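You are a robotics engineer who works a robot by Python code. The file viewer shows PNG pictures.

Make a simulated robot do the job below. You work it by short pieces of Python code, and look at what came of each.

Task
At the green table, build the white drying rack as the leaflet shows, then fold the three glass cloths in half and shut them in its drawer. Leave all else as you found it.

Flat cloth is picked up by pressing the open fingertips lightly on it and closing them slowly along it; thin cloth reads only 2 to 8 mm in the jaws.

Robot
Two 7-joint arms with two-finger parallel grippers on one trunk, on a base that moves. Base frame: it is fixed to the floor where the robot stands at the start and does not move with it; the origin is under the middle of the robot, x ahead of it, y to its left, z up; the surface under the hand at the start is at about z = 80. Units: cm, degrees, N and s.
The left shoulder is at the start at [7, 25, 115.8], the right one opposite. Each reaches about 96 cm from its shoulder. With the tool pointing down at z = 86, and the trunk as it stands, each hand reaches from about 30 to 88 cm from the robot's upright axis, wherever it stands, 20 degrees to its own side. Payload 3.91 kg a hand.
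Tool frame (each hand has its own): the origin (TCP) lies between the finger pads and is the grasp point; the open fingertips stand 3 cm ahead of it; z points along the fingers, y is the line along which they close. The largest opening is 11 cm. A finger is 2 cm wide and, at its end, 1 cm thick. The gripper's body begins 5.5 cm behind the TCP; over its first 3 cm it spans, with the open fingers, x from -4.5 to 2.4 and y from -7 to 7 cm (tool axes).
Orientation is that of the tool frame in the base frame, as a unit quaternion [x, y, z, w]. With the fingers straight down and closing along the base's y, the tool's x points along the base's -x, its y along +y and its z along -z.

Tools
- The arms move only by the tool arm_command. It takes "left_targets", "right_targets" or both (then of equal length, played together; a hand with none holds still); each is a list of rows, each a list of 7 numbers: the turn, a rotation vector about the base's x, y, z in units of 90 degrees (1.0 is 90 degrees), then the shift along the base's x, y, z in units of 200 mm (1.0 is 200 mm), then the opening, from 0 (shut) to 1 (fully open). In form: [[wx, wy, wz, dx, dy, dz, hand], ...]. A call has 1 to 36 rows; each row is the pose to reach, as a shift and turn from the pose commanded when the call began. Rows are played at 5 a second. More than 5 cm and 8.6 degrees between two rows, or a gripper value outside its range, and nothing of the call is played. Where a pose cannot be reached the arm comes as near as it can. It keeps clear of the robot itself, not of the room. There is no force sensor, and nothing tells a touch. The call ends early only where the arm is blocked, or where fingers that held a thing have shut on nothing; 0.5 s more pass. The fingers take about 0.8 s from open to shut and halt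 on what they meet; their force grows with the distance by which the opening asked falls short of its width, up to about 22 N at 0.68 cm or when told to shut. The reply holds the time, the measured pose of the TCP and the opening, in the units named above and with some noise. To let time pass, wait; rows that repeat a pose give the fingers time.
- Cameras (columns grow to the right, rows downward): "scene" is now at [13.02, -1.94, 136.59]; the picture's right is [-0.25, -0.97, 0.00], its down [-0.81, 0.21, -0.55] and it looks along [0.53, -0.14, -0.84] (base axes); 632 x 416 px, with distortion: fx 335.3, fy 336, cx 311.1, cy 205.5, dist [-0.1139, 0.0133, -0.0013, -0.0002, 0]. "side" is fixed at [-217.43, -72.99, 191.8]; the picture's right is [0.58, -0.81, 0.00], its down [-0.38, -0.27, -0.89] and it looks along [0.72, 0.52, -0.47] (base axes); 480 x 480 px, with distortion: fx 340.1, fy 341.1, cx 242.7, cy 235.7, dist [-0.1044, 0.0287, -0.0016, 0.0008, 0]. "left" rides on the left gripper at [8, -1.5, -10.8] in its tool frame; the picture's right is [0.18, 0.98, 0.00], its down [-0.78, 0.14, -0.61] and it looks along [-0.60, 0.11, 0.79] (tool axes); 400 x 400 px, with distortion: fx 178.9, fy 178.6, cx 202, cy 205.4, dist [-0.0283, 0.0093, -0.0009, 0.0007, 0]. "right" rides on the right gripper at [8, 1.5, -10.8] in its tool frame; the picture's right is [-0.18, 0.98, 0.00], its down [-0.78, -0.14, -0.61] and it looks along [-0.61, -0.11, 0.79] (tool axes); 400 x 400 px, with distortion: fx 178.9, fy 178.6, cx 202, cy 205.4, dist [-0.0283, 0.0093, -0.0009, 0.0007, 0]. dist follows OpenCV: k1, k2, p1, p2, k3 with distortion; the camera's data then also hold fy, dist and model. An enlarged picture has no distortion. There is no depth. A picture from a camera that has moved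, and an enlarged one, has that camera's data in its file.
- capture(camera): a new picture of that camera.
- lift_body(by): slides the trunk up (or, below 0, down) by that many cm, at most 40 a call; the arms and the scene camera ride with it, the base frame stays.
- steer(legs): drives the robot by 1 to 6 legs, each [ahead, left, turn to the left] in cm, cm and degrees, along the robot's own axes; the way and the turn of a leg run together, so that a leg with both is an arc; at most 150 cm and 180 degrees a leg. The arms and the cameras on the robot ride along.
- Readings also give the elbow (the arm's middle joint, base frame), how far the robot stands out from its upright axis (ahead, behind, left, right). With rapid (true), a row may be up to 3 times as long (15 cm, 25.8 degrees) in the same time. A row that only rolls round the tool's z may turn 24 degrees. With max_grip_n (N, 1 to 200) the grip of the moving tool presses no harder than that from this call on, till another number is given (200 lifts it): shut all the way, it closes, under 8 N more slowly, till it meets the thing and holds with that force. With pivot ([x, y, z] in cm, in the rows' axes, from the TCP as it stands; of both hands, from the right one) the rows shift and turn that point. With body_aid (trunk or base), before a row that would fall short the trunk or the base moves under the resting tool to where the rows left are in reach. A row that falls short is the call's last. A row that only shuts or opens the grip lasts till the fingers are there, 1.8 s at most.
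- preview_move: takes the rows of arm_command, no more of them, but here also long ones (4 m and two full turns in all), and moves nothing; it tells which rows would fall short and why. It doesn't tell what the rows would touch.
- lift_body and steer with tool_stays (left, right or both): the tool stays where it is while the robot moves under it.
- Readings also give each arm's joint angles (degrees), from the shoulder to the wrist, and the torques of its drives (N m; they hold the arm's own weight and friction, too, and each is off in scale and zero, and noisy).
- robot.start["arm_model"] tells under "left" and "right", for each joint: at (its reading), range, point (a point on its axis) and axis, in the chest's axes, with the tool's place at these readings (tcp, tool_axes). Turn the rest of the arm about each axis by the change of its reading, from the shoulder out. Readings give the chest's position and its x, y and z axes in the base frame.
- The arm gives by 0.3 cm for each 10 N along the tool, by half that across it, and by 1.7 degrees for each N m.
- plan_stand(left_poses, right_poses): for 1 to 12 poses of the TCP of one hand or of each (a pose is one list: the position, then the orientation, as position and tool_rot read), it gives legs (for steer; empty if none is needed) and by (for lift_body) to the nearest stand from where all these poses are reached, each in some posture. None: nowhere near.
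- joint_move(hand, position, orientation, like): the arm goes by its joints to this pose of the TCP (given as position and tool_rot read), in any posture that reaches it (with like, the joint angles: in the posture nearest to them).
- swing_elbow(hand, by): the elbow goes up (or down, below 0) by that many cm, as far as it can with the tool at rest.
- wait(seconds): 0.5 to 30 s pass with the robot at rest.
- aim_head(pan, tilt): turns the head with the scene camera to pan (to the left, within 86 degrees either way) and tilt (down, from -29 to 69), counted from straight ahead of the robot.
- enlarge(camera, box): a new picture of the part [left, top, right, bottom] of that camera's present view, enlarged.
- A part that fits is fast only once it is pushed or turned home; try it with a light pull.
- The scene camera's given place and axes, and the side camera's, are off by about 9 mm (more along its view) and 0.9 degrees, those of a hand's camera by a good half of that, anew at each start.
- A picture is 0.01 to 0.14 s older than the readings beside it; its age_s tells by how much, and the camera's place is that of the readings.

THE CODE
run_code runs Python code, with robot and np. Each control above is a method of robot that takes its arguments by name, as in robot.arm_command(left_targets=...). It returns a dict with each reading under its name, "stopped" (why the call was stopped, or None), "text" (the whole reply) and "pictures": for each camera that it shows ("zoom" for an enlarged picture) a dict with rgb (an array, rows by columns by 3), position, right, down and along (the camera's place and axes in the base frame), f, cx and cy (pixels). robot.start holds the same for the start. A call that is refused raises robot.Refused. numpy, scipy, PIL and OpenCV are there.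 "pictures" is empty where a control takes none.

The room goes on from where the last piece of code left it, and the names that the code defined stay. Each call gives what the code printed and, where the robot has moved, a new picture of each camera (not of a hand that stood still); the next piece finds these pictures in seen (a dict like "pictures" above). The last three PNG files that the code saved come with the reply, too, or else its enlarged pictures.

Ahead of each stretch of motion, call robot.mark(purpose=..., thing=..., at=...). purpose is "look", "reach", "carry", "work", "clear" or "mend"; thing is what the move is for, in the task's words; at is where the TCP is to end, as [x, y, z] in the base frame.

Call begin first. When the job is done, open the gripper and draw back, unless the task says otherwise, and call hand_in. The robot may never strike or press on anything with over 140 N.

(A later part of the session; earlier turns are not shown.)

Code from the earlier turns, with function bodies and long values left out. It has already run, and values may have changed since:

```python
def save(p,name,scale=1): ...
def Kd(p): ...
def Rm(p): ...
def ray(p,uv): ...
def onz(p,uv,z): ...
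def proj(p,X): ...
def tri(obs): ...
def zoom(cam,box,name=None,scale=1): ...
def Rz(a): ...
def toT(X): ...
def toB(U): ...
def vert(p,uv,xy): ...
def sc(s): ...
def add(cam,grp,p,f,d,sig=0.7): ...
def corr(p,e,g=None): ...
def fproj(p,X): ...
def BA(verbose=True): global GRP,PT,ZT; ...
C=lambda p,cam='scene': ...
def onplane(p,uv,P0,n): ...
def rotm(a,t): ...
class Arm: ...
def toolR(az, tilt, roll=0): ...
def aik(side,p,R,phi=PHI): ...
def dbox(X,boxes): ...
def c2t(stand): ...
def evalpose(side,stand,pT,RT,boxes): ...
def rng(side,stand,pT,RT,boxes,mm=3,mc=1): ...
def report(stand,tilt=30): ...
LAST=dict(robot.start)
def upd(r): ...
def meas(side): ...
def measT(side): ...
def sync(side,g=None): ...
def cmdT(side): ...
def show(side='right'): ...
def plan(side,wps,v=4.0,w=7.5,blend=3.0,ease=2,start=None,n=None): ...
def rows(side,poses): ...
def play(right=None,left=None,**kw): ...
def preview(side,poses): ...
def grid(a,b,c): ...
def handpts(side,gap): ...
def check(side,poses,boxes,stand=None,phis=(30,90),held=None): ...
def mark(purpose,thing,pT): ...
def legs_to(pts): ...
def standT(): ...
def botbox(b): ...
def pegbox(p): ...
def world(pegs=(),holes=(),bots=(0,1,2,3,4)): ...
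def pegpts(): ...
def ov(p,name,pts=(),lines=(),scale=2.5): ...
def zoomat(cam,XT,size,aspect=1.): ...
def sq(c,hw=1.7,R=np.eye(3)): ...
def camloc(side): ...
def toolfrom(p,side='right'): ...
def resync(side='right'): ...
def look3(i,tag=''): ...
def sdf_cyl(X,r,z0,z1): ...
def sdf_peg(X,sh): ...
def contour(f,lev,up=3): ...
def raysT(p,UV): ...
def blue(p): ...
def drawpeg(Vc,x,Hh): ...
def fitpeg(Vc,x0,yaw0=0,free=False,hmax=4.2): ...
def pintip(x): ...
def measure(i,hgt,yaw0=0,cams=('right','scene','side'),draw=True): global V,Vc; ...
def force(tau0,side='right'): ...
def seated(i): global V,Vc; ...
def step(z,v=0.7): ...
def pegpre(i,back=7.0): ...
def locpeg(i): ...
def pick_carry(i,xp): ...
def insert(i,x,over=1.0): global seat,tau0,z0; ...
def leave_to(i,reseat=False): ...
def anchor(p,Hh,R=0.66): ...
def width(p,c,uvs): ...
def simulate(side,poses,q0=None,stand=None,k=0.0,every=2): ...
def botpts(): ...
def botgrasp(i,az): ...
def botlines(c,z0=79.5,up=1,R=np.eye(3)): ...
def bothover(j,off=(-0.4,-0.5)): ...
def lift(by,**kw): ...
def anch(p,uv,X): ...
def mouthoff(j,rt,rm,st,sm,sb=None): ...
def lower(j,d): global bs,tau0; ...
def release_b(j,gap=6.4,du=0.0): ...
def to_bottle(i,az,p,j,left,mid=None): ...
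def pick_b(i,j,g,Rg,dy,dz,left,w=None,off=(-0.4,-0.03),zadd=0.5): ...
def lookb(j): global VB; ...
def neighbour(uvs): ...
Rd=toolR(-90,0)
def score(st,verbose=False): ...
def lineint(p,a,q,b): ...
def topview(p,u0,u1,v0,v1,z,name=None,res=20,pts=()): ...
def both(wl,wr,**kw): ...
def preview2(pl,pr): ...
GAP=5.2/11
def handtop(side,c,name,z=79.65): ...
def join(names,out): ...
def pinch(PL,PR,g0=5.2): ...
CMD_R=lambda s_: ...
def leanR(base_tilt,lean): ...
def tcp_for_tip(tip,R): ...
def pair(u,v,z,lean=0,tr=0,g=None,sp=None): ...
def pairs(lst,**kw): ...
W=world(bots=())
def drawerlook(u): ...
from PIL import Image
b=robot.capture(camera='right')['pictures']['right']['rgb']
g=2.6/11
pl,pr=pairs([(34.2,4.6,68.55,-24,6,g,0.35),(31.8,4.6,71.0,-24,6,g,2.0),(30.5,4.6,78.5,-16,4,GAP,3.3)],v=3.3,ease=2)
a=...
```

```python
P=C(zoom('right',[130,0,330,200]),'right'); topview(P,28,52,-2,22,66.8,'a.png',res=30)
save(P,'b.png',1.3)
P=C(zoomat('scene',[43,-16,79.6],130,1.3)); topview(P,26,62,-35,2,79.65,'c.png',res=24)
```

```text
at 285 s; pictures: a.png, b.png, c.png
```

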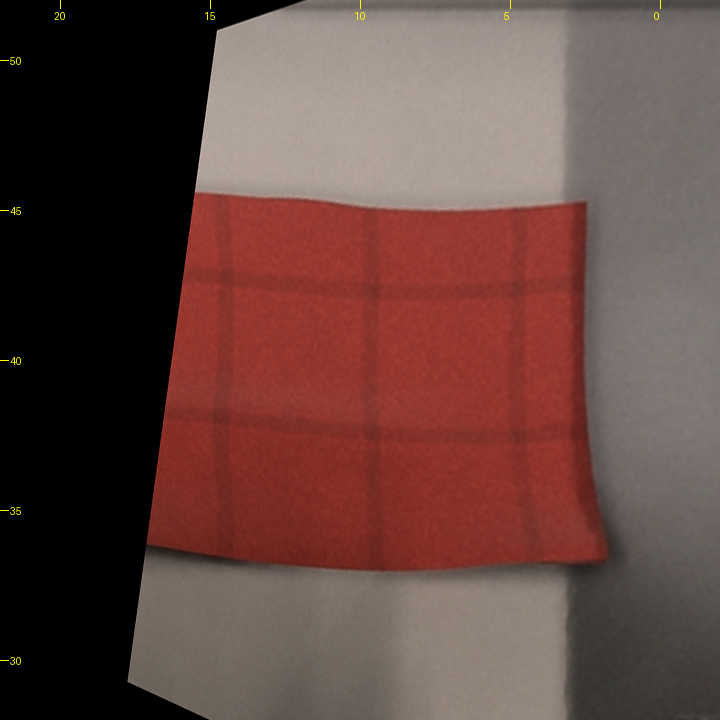

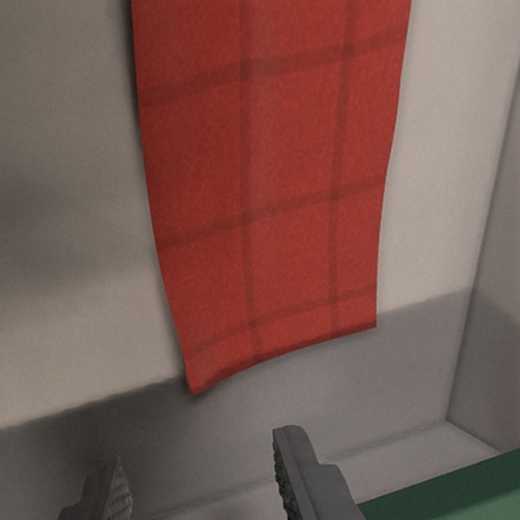

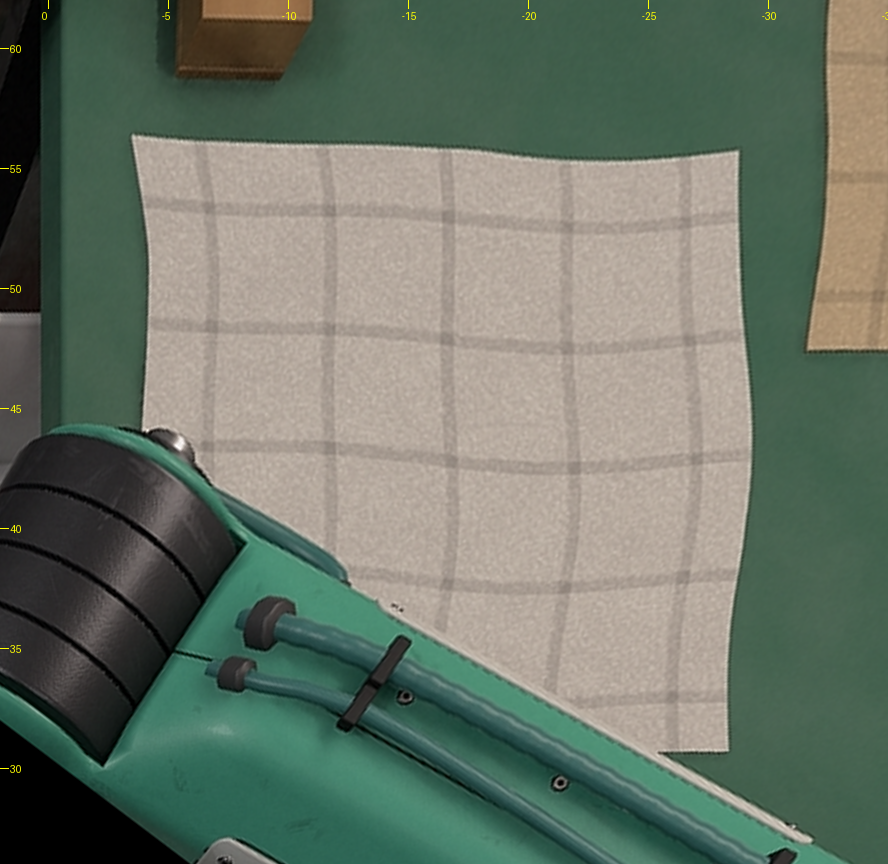

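```python
WL=np.array([43.5+.75,-6.7+.2,86.5]); WR=np.array([42.95-.25,-26.6-.2,86.5])
pl,pr=both([([32,23.5,87.5],leanR(0,-8),GAP),(WL+[-1,2.5,1.5],Rd,GAP),(WL,Rd,GAP)],[([31,2.8,87.5],leanR(0,-8),GAP),(WR+[-1,2.5,1.5],Rd,GAP),(WR,Rd,GAP)],v=4.2,ease=2)
check('left',pl,W);check('right',pr,W)
print(preview2(pl,pr))
for a,b in zip(pl,pr): print(np.round(a[0],1),np.round(b[0],1))
```

```text
12 rows {'fing': (3.6, 'dfront', 0), 'body': (9.3, 'dfront', 0), 'cam': (13.6, 'dfront', 0), 'wrist': (16.4, 'cooler', 9), 'arm': (6.5, 65, 3), 'lim': (16, 11)}
12 rows {'fing': (3.6, 'table', 1), 'body': (6.5, 'table', 0), 'cam': (16.0, 'table', 11), 'wrist': (8.0, 'shelf', 11), 'arm': (3.5, 29, 1), 'lim': (29, 0)}
every row is in reach
[30.7 25.3 82.3] [29.9  4.5 82.3]
[31.3 24.3 84.8] [30.4  3.6 84.6]
[32.5 22.1 87. ] [31.5  1.5 86.9]
[34.  18.7 87.6] [32.8 -1.9 87.6]
[35.5 15.  87.7] [34.2 -5.4 87.7]
[37.  11.3 87.7] [35.7 -9.1 87.7]
[38.4  7.8 87.8] [ 37.2 -12.9  87.8]
[39.9  4.1 87.9] [ 38.6 -16.4  87.9]
[41.5  0.4 87.9] [ 40.  -20.1  87.9]
[42.9 -3.2 87.6] [ 41.5 -23.7  87.6]
[43.9 -5.7 86.9] [ 42.4 -26.   86.9]
[44.2 -6.5 86.5] [ 42.7 -26.8  86.5]
at 285 s; pictures: scene, side
```

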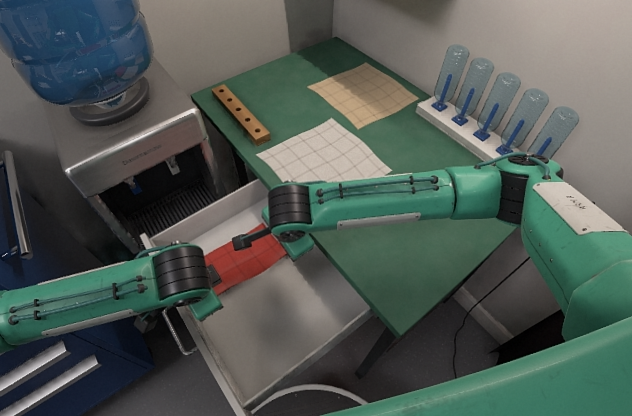

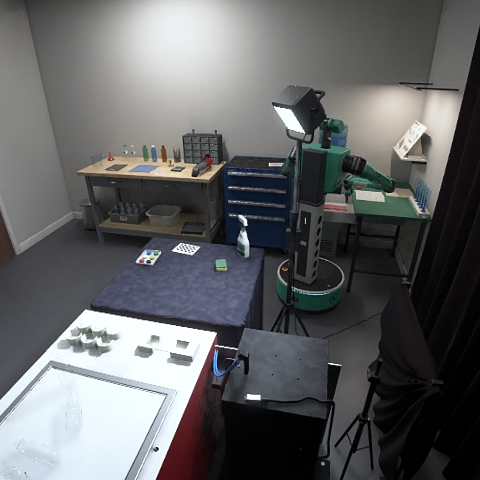

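```python
simulate('right',pr,every=3); simulate('left',pl,every=3)
mark('reach','white glass cloth',WR)
r=play(left=pl,right=pr)
show('left');show('right')
handtop('left',[43.5,-6.7],'l.png'); handtop('right',[43,-26.6],'r.png'); join(['l.png','r.png'],'a.png')
```

```text
0 [29.87  4.51 82.29] phi 75.0 q [ 57  28 -88 107  44 -80 147] E [  2. -23. 104.] m 25.0
3 [32.84 -1.87 87.59] phi 75.0 q [ 62  31 -80 101  61 -85 132] E [  2. -25. 108.] m 30.0
6 [ 37.18 -12.85  87.79] phi 75.0 q [ 63  33 -74  85  66 -85 114] E [  2. -26. 109.] m 30.0
9 [ 41.47 -23.71  87.58] phi 75.0 q [ 67  29 -73  61  70 -85  95] E [  5. -25. 110.] m 30.0
11 [ 42.7 -26.8  86.5] phi 75.0 q [ 68  26 -72  51  70 -83  88] E [  6. -24. 111.] m 32.0
0 [30.65 25.29 82.28] phi 75.0 q [ 52  38 -88 122  39 -92  19] E [ 36.  61. 104.] m 22.0
3 [33.95 18.73 87.59] phi 75.0 q [ 61  32 -83 112  57 -92  14] E [ 39.  55. 107.] m 23.0
6 [38.43  7.79 87.79] phi 75.0 q [ 66  18 -84  90  64 -89   6] E [ 39.  45. 108.] m 26.0
9 [42.93 -3.24 87.62] phi 75.0 q [ 70   0 -84  59  70 -85  -7] E [ 36.  33. 111.] m 23.0
11 [44.25 -6.5  86.5 ] phi 75.0 q [ 71  -7 -84  45  71 -82 -13] E [ 34.  29. 111.] m 16.0
left t 288.4 p [44.25 -6.5  86.47] err [-0.   -0.   -0.03] rot err [ 0.06 -0.1   0.15] gap 5.22 elbow [ 33.39  29.21 108.68] q [ 67.  -6. -74.  47.  61. -87. -14.] tau [23.16, -2.37, 4.44, 5.06, 0.24, -0.04, 0.02] chest z 123.72 stopped None
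right t 288.4 p [ 42.73 -26.76  86.46] err [ 0.03  0.04 -0.04] rot err [ 0.13 -0.19  0.24] gap 5.19 elbow [  5.7  -24.81 112.1 ] q [ 71.  28. -79.  54.  75. -81.  90.] tau [21.46, 2.73, 5.69, 2.0, -0.13, 0.06, 0.05] chest z 123.72 stopped None
at 288 s; pictures: scene, right, left, side, a.png
```

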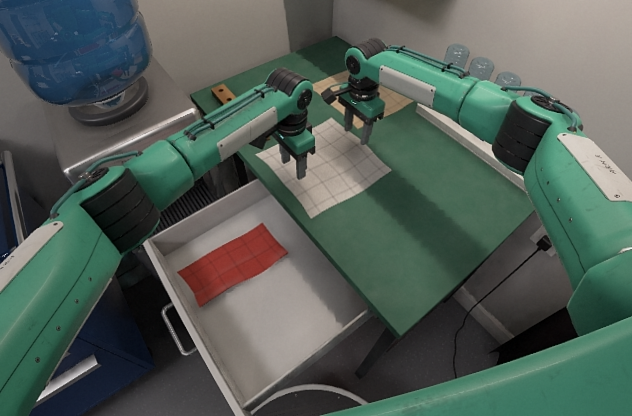

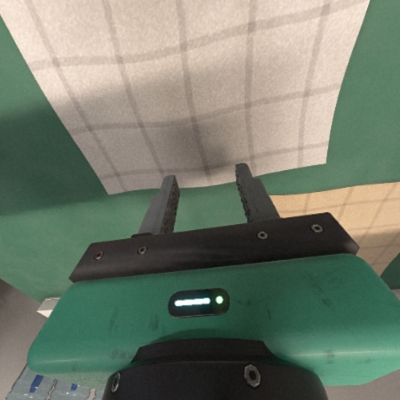

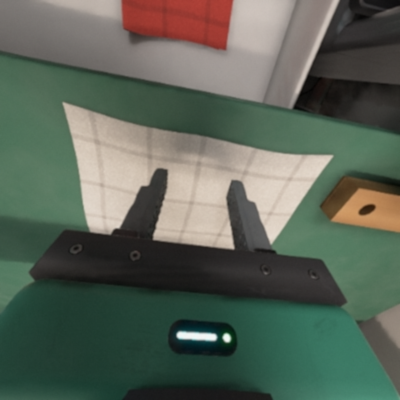

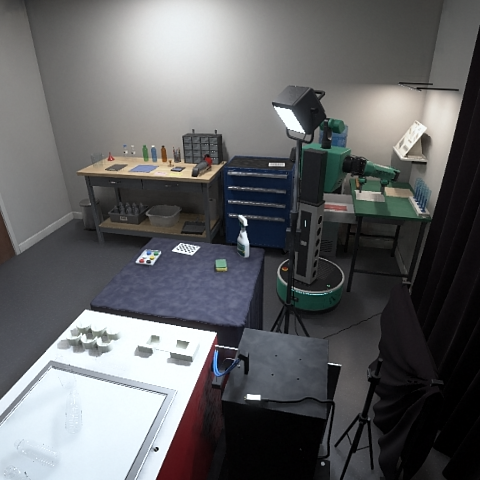

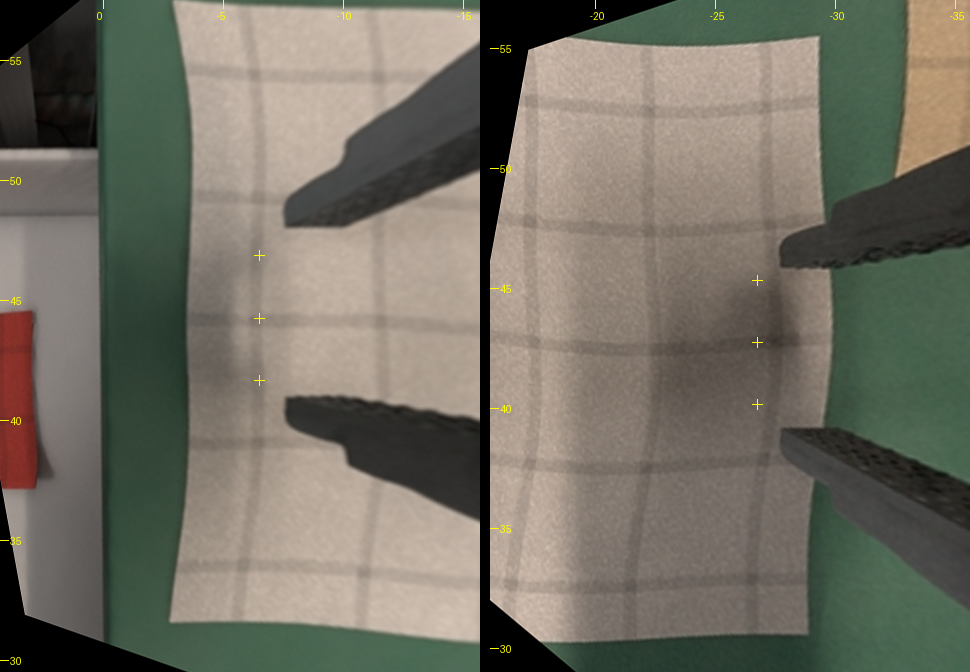

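```python
tl0=np.array(LAST['left_joint torques']); tr0=np.array(LAST['right_joint torques'])
PL=np.array([44.15,-6.45,82.8]); PR=np.array([42.7,-26.9,82.8])
mark('reach','white glass cloth',PR)
pl,pr=both([(PL+[0,0,1],Rd,GAP,2.0),(PL,Rd,GAP,.7)],[(PR+[0,0,1],Rd,GAP,2.0),(PR,Rd,GAP,.7)],ease=1)
r=play(left=pl,right=pr)
show('left');show('right'); print(force(tl0,'left'),force(tr0,'right'))
ov(C(zoomat('side',[43,-16,81],40),'side'),'a.png',scale=1.5)
ov(C(zoomat('scene',[43,-16,81],100,1.3)),'b.png',scale=1.5)
```

```text
left t 289.5 p [44.16 -6.45 83.12] err [0.01 0.   0.32] rot err [ 0.1   0.06 -0.01] gap 5.22 elbow [ 32.26  28.61 107.52] q [ 65.  -8. -75.  43.  60. -84. -16.] tau [19.94, -2.76, 3.07, 3.74, 0.12, 0.07, 0.0] chest z 123.73 stopped None
right t 289.5 p [ 42.77 -26.81  82.97] err [0.07 0.09 0.17] rot err [-0.03 -0.16  0.24] gap 5.16 elbow [  6.34 -23.55 110.39] q [ 68.  26. -79.  49.  74. -78.  88.] tau [18.82, 1.99, 4.54, 1.01, -0.11, -0.06, -0.03] chest z 123.73 stopped None
[ 0.38 -0.77 -5.79] [-0.39  0.14 -3.88]
at 289 s; pictures: scene, right, left, side, a.png, b.png
```

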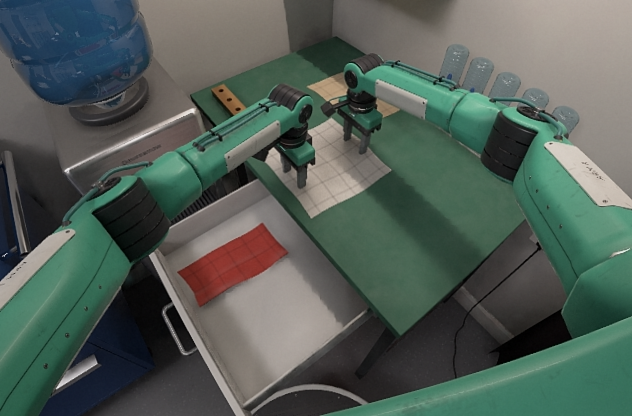

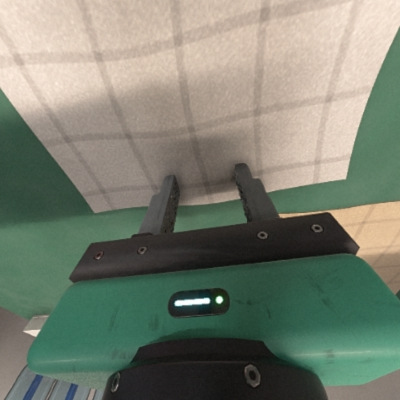

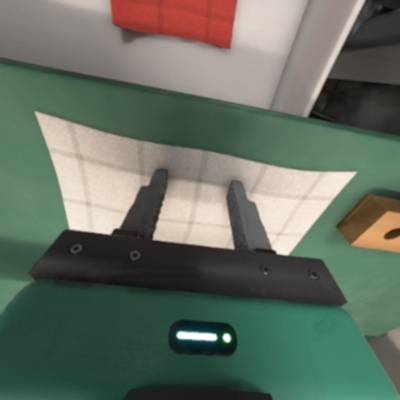

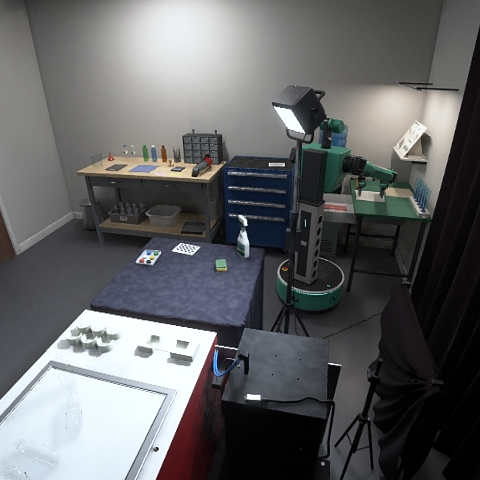

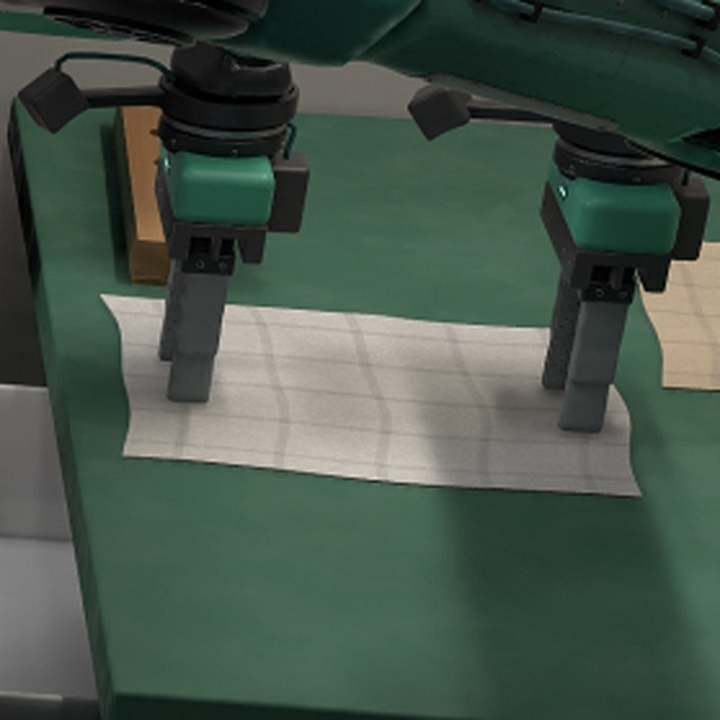

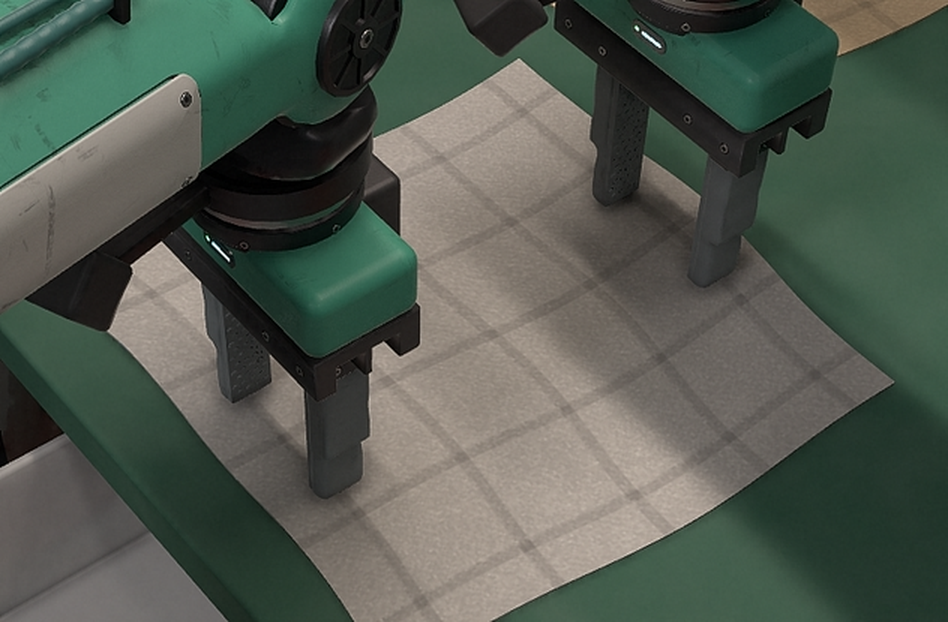

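```python
PL=np.array([44.15,-6.45,82.85]); PR=np.array([42.7,-26.9,82.75])
mark('work','white glass cloth',PR)
def pinch2(PL,PR):
    gs=[x/11 for x in (4.55,3.9,3.25,2.6,1.95,1.3)]+[0,0]
    return play(left=[(PL,CMD_R('left'),g) for g in gs],right=[(PR,CMD_R('right'),g) for g in gs],max_grip_n=200)
r=pinch2(PL,PR)
show('left');show('right'); print(force(tl0,'left'),force(tr0,'right'))
ov(C(zoomat('side',[43,-16,81],40),'side'),'a.png',scale=1.5)
ov(C(zoomat('scene',[43,-16,81],100,1.3)),'b.png',scale=1.5)
```

```text
left t 297.2 p [44.13 -6.47 83.12] err [-0.02 -0.02  0.27] rot err [ 0.06 -0.1  -0.17] gap 0.45 elbow [ 32.26  28.61 107.52] q [ 65.  -8. -75.  43.  60. -84. -16.] tau [19.6, -2.17, 3.24, 4.01, 0.33, -0.13, -0.04] chest z 123.7 stopped None
right t 297.2 p [ 42.8  -26.8   82.94] err [0.1  0.1  0.19] rot err [-0.16 -0.38 -0.01] gap 0.29 elbow [  6.31 -23.65 110.39] q [ 68.  26. -79.  50.  74. -78.  88.] tau [18.87, 3.09, 3.62, 1.7, -0.1, -0.3, 0.03] chest z 123.7 stopped None
[-0.63  0.22 -5.38] [-1.86  0.23 -3.48]
at 297 s; pictures: scene, right, left, side, a.png, b.png
```

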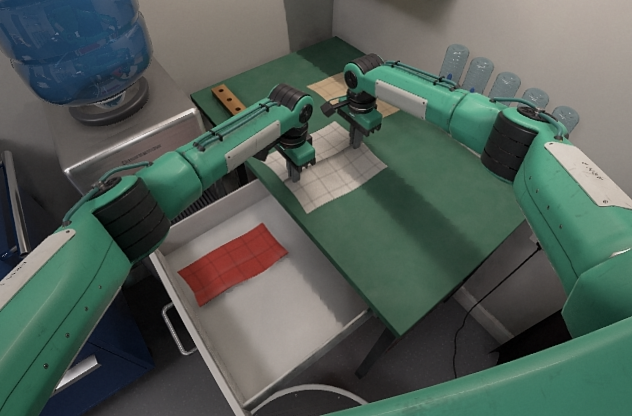

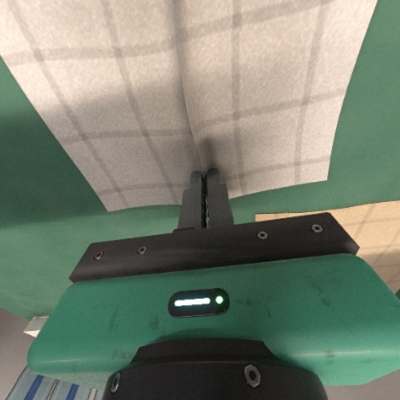

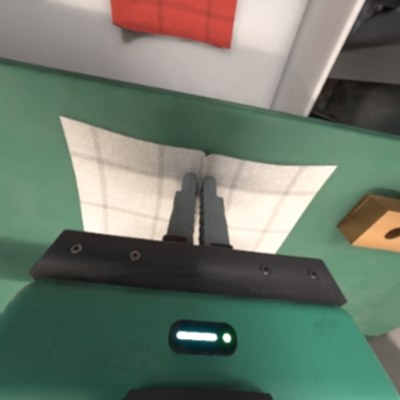

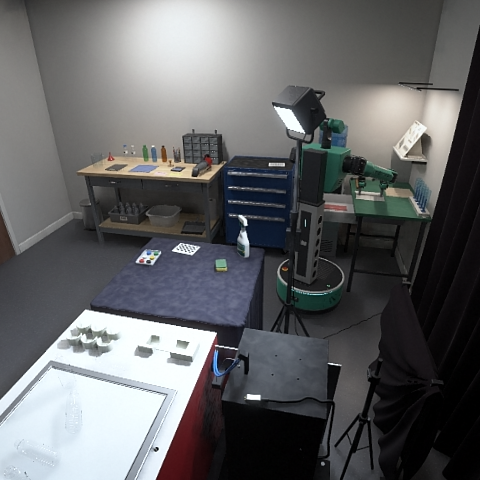

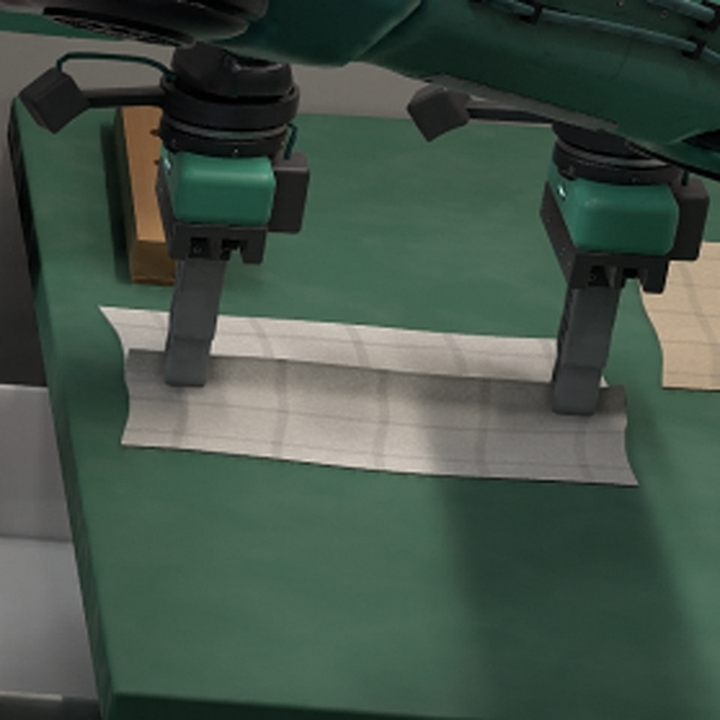

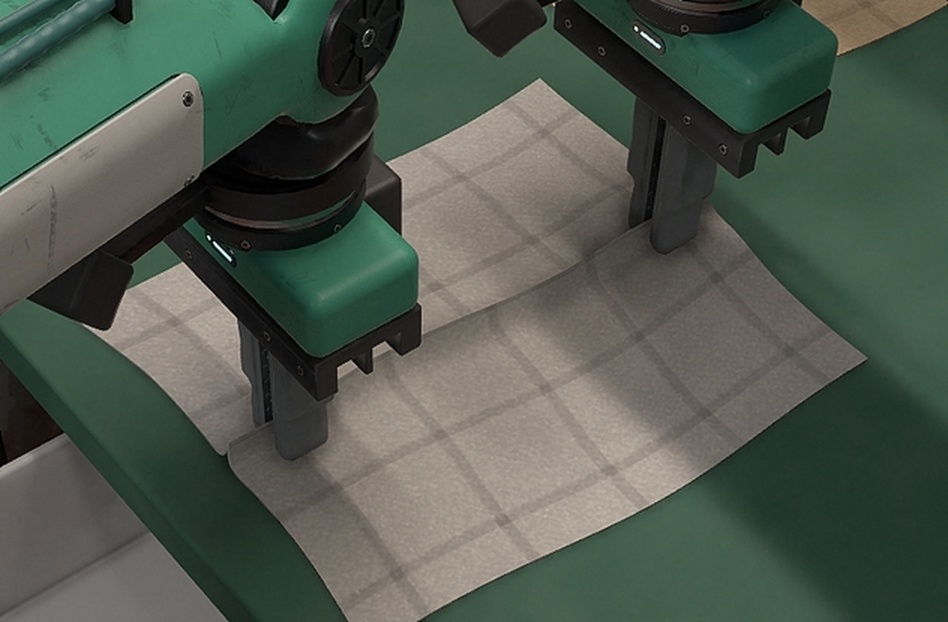

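```python
def pair2(u,v,z,lean,tr,d,g=None,sp=None):
    Rr=leanR(tr,lean); Rl=leanR(0,lean); e=() if sp is None else (sp,)
    return (tcp_for_tip(np.array([u,v,z])+d,Rl),Rl,g)+e,(tcp_for_tip([u,v,z],Rr),Rr,g)+e
d0=np.array([1.45,20.45,.1]); DLR=np.array([.75,21.0,0])
Wp=[pair2(42.7,-26.9,83,0,0,d0,None,1.6),pair2(42.5,-26.5,90.5,0,0,d0,None,2.4),pair2(42.2,-24,93.3,0,0,d0,None,2.6),pair2(40.3,1,93.3,0,4,.3*d0+.7*DLR),pair2(40,4.4,90.5,0,6,DLR,None,2.8),pair2(39.5,4.6,82,0,6,DLR,None,2.8)]
pl,pr=both([w[0] for w in Wp],[w[1] for w in Wp],v=3.3,ease=3)
check('left',pl,W);check('right',pr,W)
t=preview2(pl,pr); print(t)
for a,b in zip(pl,pr): print(np.round(a[0],1),np.round(b[0],1),np.round((a[0]+3*a[1][:,2])-(b[0]+3*b[1][:,2]),2))
```

```text
22 rows {'fing': (0.6, 'table', 0), 'body': (9.1, 'table', 0), 'cam': (12.6, 'table', 0), 'wrist': (15.6, 'table', 0), 'arm': (6.5, 59, 15), 'lim': (15, 0)}
22 rows {'fing': (0.5, 'table', 0), 'body': (9.0, 'table', 0), 'cam': (12.5, 'table', 0), 'wrist': (6.8, 'shelf', 5), 'arm': (7.0, 29, 21), 'lim': (29, 16)}
every row is in reach
[44.2 -6.5 83.1] [ 42.7 -26.9  83. ] [ 1.45 20.45  0.1 ]
[44.2 -6.5 83.9] [ 42.7 -26.9  83.8] [ 1.45 20.45  0.1 ]
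[44.1 -6.4 85.4] [ 42.7 -26.9  85.3] [ 1.45 20.45  0.1 ]
[44.1 -6.4 87.4] [ 42.7 -26.8  87.3] [ 1.45 20.45  0.1 ]
[44.1 -6.3 89.6] [ 42.6 -26.7  89.5] [ 1.45 20.45  0.1 ]
[44.  -5.9 92. ] [ 42.5 -26.4  91.8] [ 1.44 20.48  0.21]
[43.8 -5.  94.1] [ 42.4 -25.6  93.9] [ 1.44 20.51  0.19]
[43.6 -3.2 95.6] [ 42.2 -23.8  95.4] [ 1.42 20.56  0.15]
[43.4 -0.5 96.3] [ 42.  -21.1  96.2] [ 1.38 20.61  0.11]
[43.1  2.7 96.4] [ 41.7 -17.9  96.3] [ 1.32 20.65  0.08]
[42.8  6.  96.4] [ 41.5 -14.6  96.3] [ 1.26 20.67  0.08]
[42.4  9.3 96.4] [ 41.2 -11.3  96.3] [ 1.2  20.69  0.07]
[42.1 12.5 96.4] [41.  -8.  96.3] [ 1.14 20.71  0.06]
[41.8 15.8 96.3] [40.7 -4.7 96.3] [ 1.08 20.73  0.05]
[41.5 19.  96.2] [40.5 -1.5 96.1] [ 1.01 20.76  0.05]
[41.2 21.9 95.5] [40.3  1.3 95.4] [ 0.92 20.8   0.06]
[40.9 24.  94.1] [40.1  3.3 94.1] [ 0.83 20.98 -0.  ]
[40.7 25.1 91.8] [39.9  4.4 91.8] [ 0.77 21.   -0.  ]
[40.5 25.5 89.2] [39.7  4.8 89.2] [ 0.75 21.   -0.  ]
[40.4 25.6 86.9] [39.6  4.9 86.9] [ 0.75 21.   -0.  ]
[40.3 25.6 85.5] [39.5  4.9 85.5] [ 0.75 21.   -0.  ]
[40.2 25.6 85. ] [39.5  4.9 85. ] [ 0.75 21.   -0.  ]
at 297 s; pictures: scene, side
```

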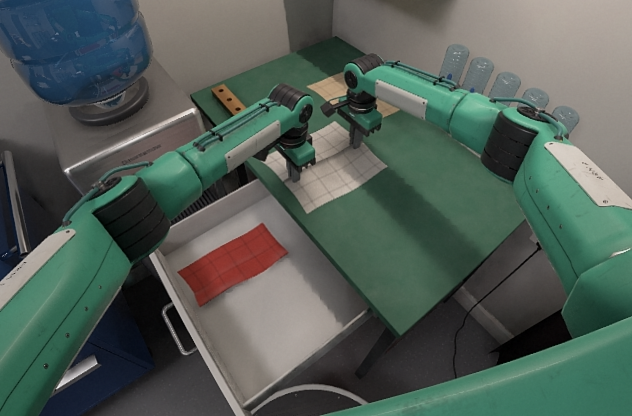

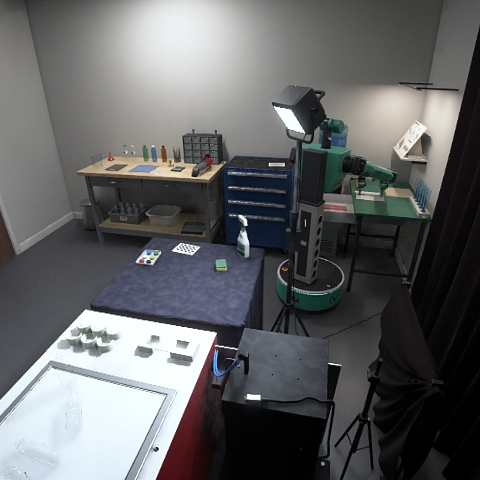

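```python
mark('carry','white glass cloth',pr[-1][0])
r=play(left=pl,right=pr)
show('left');show('right')
drawerlook(36)
```

```text
left t 302.1 p [40.34 25.87 85.01] err [0.09 0.27 0.01] rot err [-0.35  0.32 -0.17] gap 0.23 elbow [ 35.95  62.91 104.89] q [ 51.  42. -71. 108.  61. -90.  -4.] tau [16.47, 5.28, 6.63, 4.22, 0.19, -0.67, -0.09] chest z 123.8 stopped None
right t 302.1 p [39.63  5.33 85.06] err [0.13 0.42 0.08] rot err [ 0.18 -0.15  0.19] gap 0.28 elbow [ 11.63 -17.08 108.8 ] q [ 68.  14. -88.  82.  64. -88. 135.] tau [18.85, 0.66, 6.16, 1.68, -0.73, -0.43, -0.08] chest z 123.8 stopped None
at 302 s; pictures: scene, right, left, side, a.png, b.png
```

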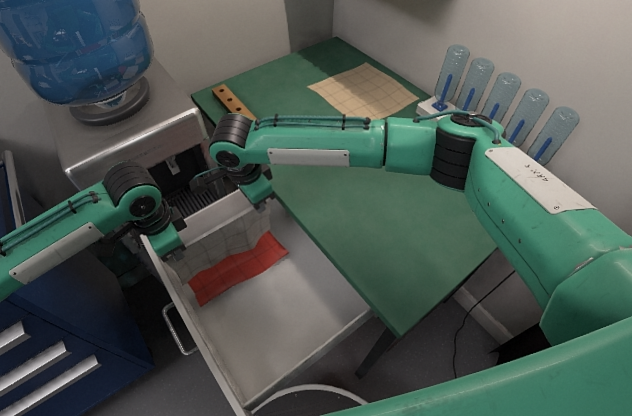

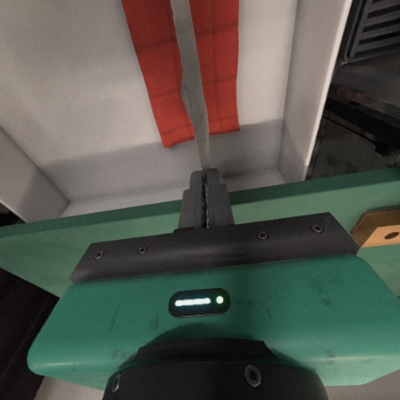

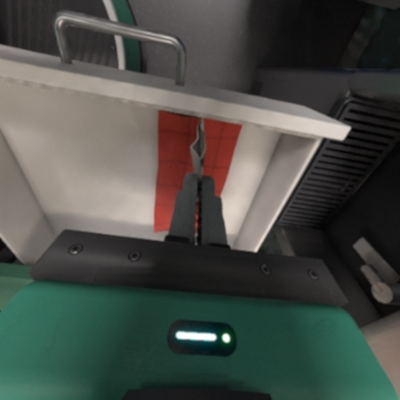

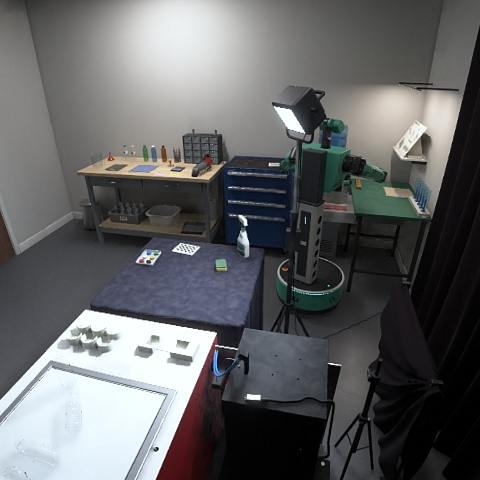

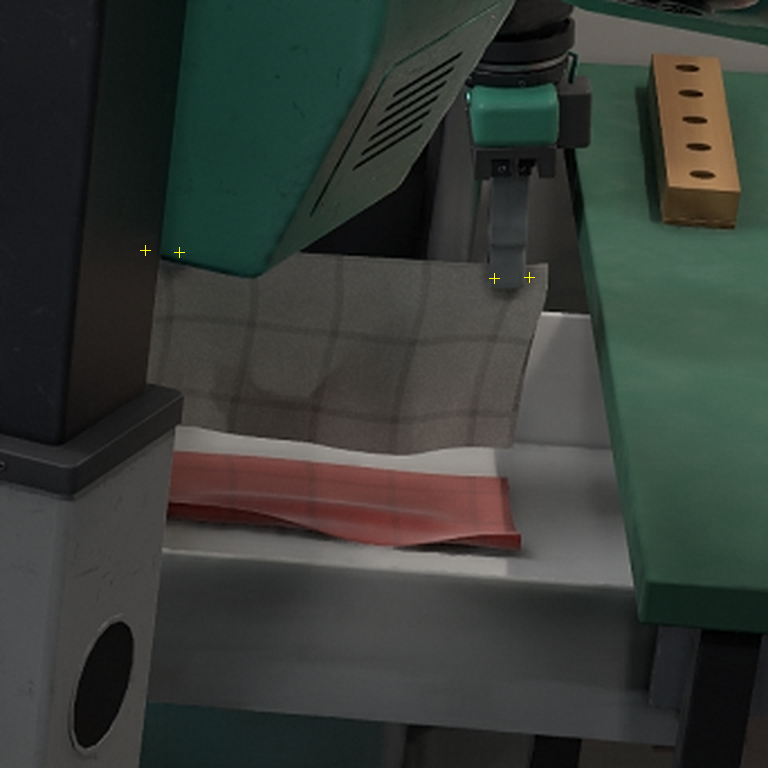

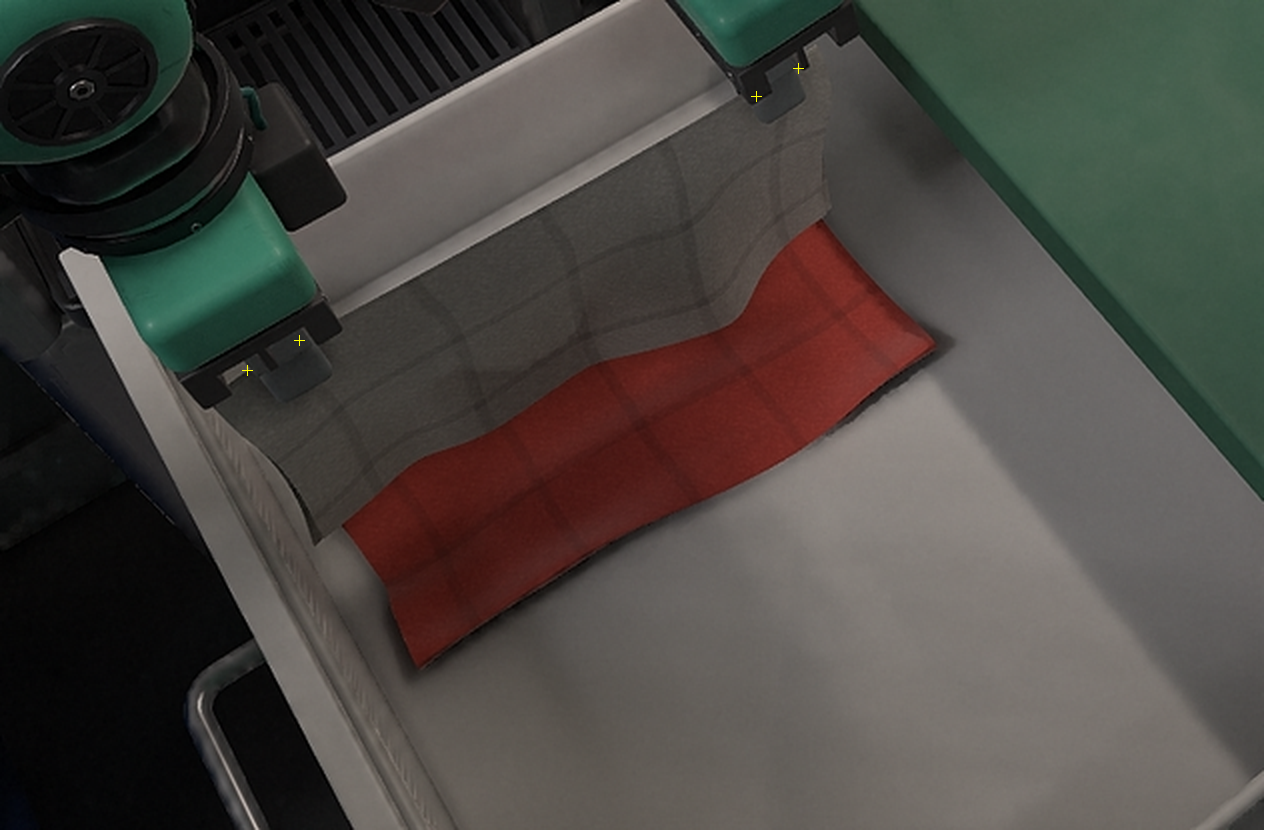

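```python
pl,pr=pairs([(36.6,4.6,79.2,-4,6),(31.5,4.6,76.2,-12,6),(27,4.6,72.7,-20,6),(23.9,4.6,69.7,-24,6),(22.8,4.6,68.05,-24,6,None,1.2)],v=2.0,ease=2)
check('left',pl,W);check('right',pr,W)
t=preview2(pl,pr); print(t)
simulate('right',pr,every=3); simulate('left',pl,every=3)
```

```text
15 rows {'fing': (1.1, 'dfloor', 14), 'body': (1.3, 'dfront', 14), 'cam': (1.2, 'dfront', 14), 'wrist': (4.0, 'dfront', 14), 'arm': (6.3, 29, 14), 'lim': (26, 9)}
15 rows {'fing': (1.0, 'dfloor', 14), 'body': (1.7, 'table', 8), 'cam': (9.3, 'dnear', 14), 'wrist': (3.6, 'table', 14), 'arm': (2.2, 29, 14), 'lim': (30, 7)}
every row is in reach
0 [39.15  4.91 84.67] phi 80.0 q [ 68  14 -90  82  65 -86 135] E [ 12. -17. 109.] m 29.0
3 [35.22  4.91 81.54] phi 80.0 q [ 64  19 -92  92  57 -82 141] E [  8. -20. 107.] m 31.0
6 [30.29  4.91 78.65] phi 80.0 q [ 60  25 -95 102  45 -77 150] E [  4. -22. 105.] m 22.0
9 [25.72  4.91 75.21] phi 80.0 q [ 54  30 -99 108  30 -73 158] E [  0. -23. 103.] m 14.0
12 [22.21  4.91 71.69] phi 80.0 q [  50   32 -103  109   19  -70  163] E [ -2. -24. 101.] m 9.0
14 [21.59  4.91 70.78] phi 80.0 q [  49   32 -103  109   18  -69  164] E [ -3. -24. 101.] m 8.0
0 [39.9  25.6  84.69] phi 70.0 q [ 49  40 -69 108  58 -92  -4] E [ 35.  62. 104.] m 23.0
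3 [35.97 25.6  81.56] phi 70.0 q [ 45  40 -73 112  48 -90   3] E [ 34.  63. 102.] m 25.0
6 [31.04 25.6  78.67] phi 70.0 q [ 43  38 -82 117  35 -90  13] E [ 33.  62. 100.] m 25.0
9 [26.47 25.6  75.23] phi 70.0 q [ 43  35 -94 118  23 -91  24] E [33. 60. 99.] m 24.0
12 [22.95 25.6  71.7 ] phi 70.0 q [  43   30 -103  116   16  -92   33] E [33. 57. 98.] m 23.0
14 [22.33 25.6  70.79] phi 70.0 q [  43   30 -105  115   16  -91   34] E [32. 57. 97.] m 24.0
at 302 s; pictures: scene, side
```

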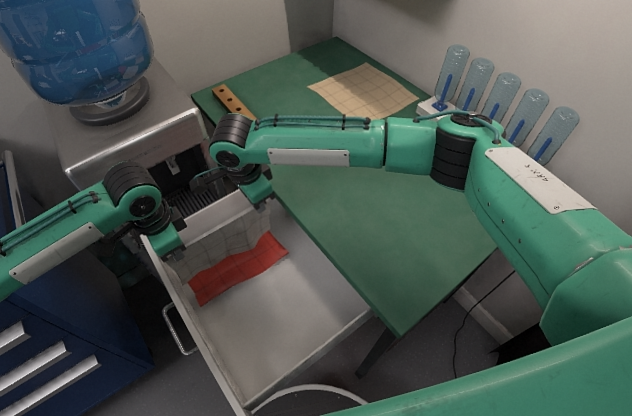

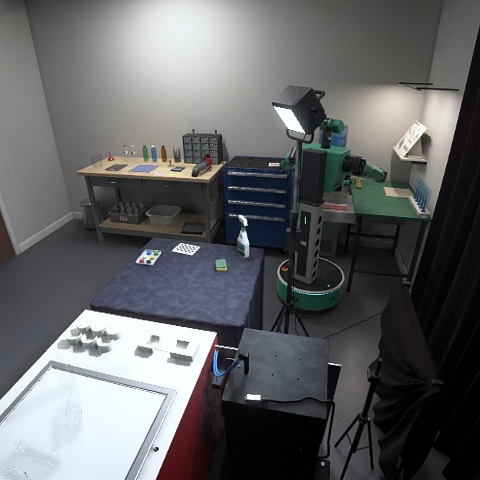

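```python
mark('work','white glass cloth',pr[-1][0])
r=play(left=pl,right=pr)
show('left');show('right')
drawerlook(28)
P=C(zoom('right',[130,0,370,240]),'right'); topview(P,16,48,-2,22,66.9,'c.png',res=26)
```

```text
left t 305.6 p [22.38 25.79 70.87] err [0.05 0.19 0.08] rot err [-0.06  0.47 -0.29] gap 0.23 elbow [28.54 59.73 94.5 ] q [ 34.  32. -93. 115.  10. -93.  24.] tau [9.45, 2.82, 3.21, 7.37, 0.3, -0.62, -0.11] chest z 123.82 stopped None
right t 305.6 p [21.63  5.14 70.85] err [0.04 0.23 0.07] rot err [ 0.18 -0.12  0.01] gap 0.28 elbow [ -7.03 -22.32  96.91] q [ 39.  33. -91. 109.  15. -72. 155.] tau [11.39, 4.81, 4.92, 6.12, -0.81, -0.33, 0.09] chest z 123.82 stopped None
at 306 s; pictures: scene, right, left, side, a.png, b.png, c.png
```

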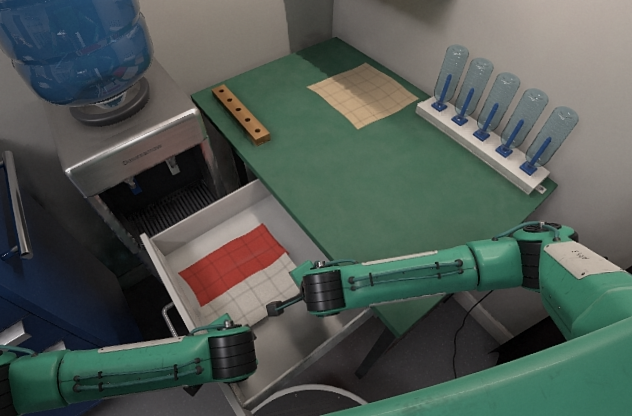

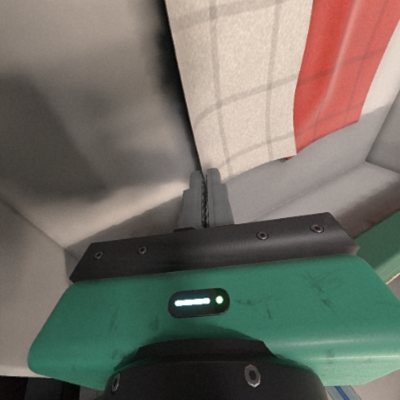

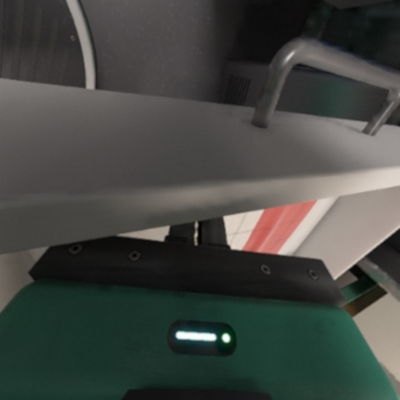

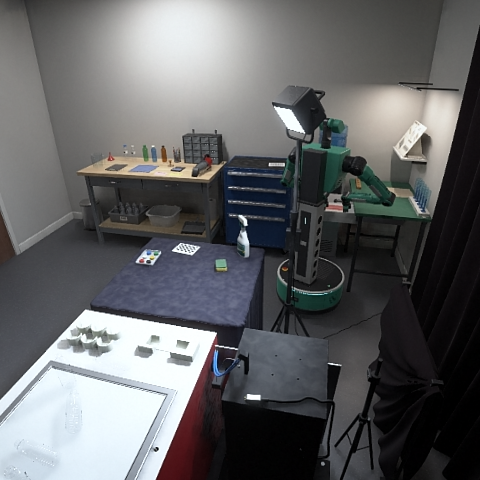

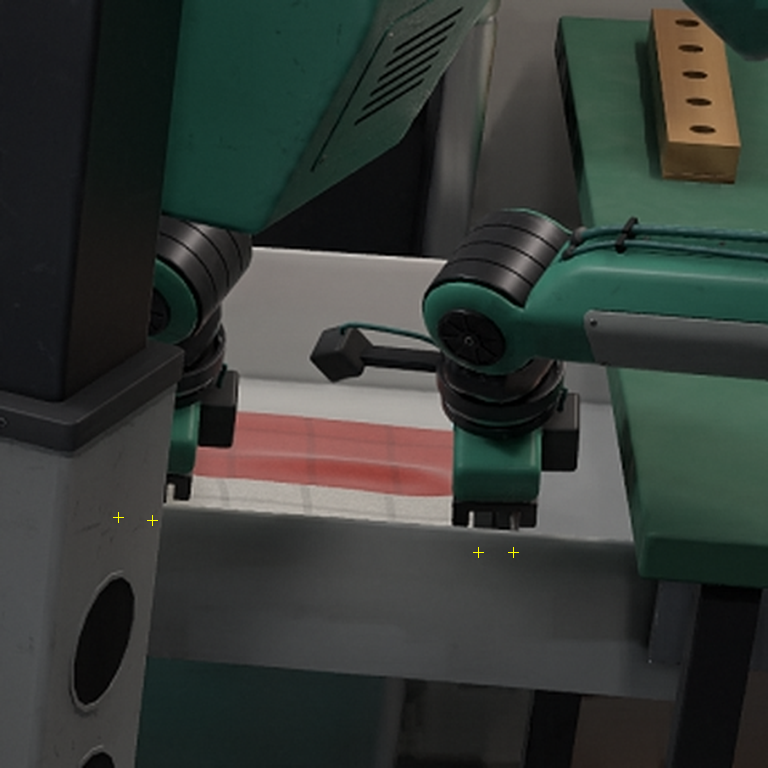

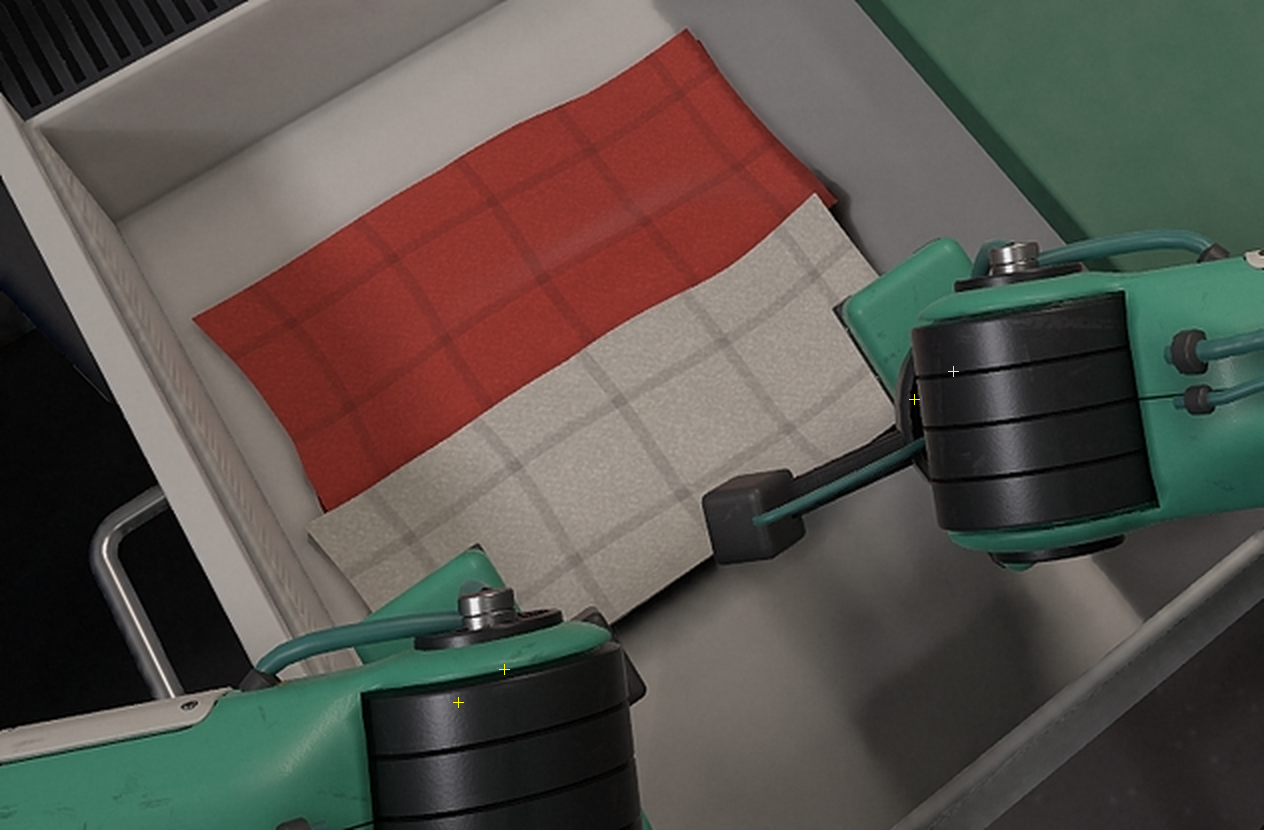

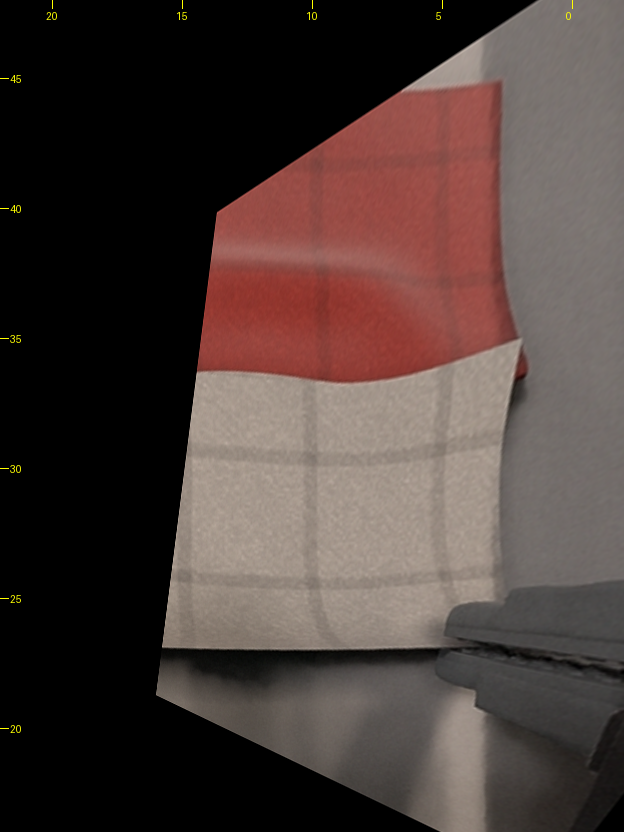

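```python
g=2.6/11
pl,pr=pairs([(22.2,4.6,68.6,-24,6,g,0.35),(20.2,4.6,71.3,-20,6,g,2.0),(21,4.6,79,-8,4,GAP,3.3)],v=3.3,ease=2)
check('left',pl,W);check('right',pr,W)
t=preview2(pl,pr); print(t)
if 'every row' in t:
    mark('clear','white glass cloth',pr[-1][0])
    r=play(left=pl,right=pr)
    show('left');show('right')
    P=C(zoom('right',[130,0,370,240]),'right'); topview(P,16,48,-2,22,66.9,'c.png',res=26)
    P=C(zoomat('scene',[58,-42,79.6],130,1.3)); topview(P,36,78,-63,-24,79.65,'a.png',res=22); save(P,'b.png',1.6)
```

```text
9 rows {'fing': (1.1, 'dfloor', 0), 'body': (1.3, 'dfront', 4), 'cam': (1.2, 'dfront', 0), 'wrist': (4.1, 'dfront', 0), 'arm': (6.3, 29, 0), 'lim': (16, 8)}
9 rows {'fing': (1.0, 'dfloor', 0), 'body': (1.6, 'table', 5), 'cam': (8.9, 'dnear', 3), 'wrist': (3.6, 'table', 0), 'arm': (2.2, 29, 0), 'lim': (24, 8)}
every row is in reach
left t 308.7 p [21.33 25.64 81.94] err [-0.    0.04 -0.03] rot err [ 0.03  0.14 -0.36] gap 5.21 elbow [31.32 60.4  97.4 ] q [  39.   34.  -81.  129.   36. -101.   21.] tau [11.53, 2.43, 4.24, 7.98, 0.02, -0.16, 0.12] chest z 123.8 stopped None
right t 308.7 p [20.72  4.91 81.9 ] err [ 0.14  0.11 -0.06] rot err [-0.28 -0.08  0.16] gap 5.2 elbow [ -3.46 -23.9  100.5 ] q [ 47.  33. -82. 119.  42. -92. 147.] tau [12.35, 1.75, 5.42, 6.06, -0.26, -0.05, 0.12] chest z 123.8 stopped None
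at 309 s; pictures: scene, right, left, side, c.png, a.png, b.png
```

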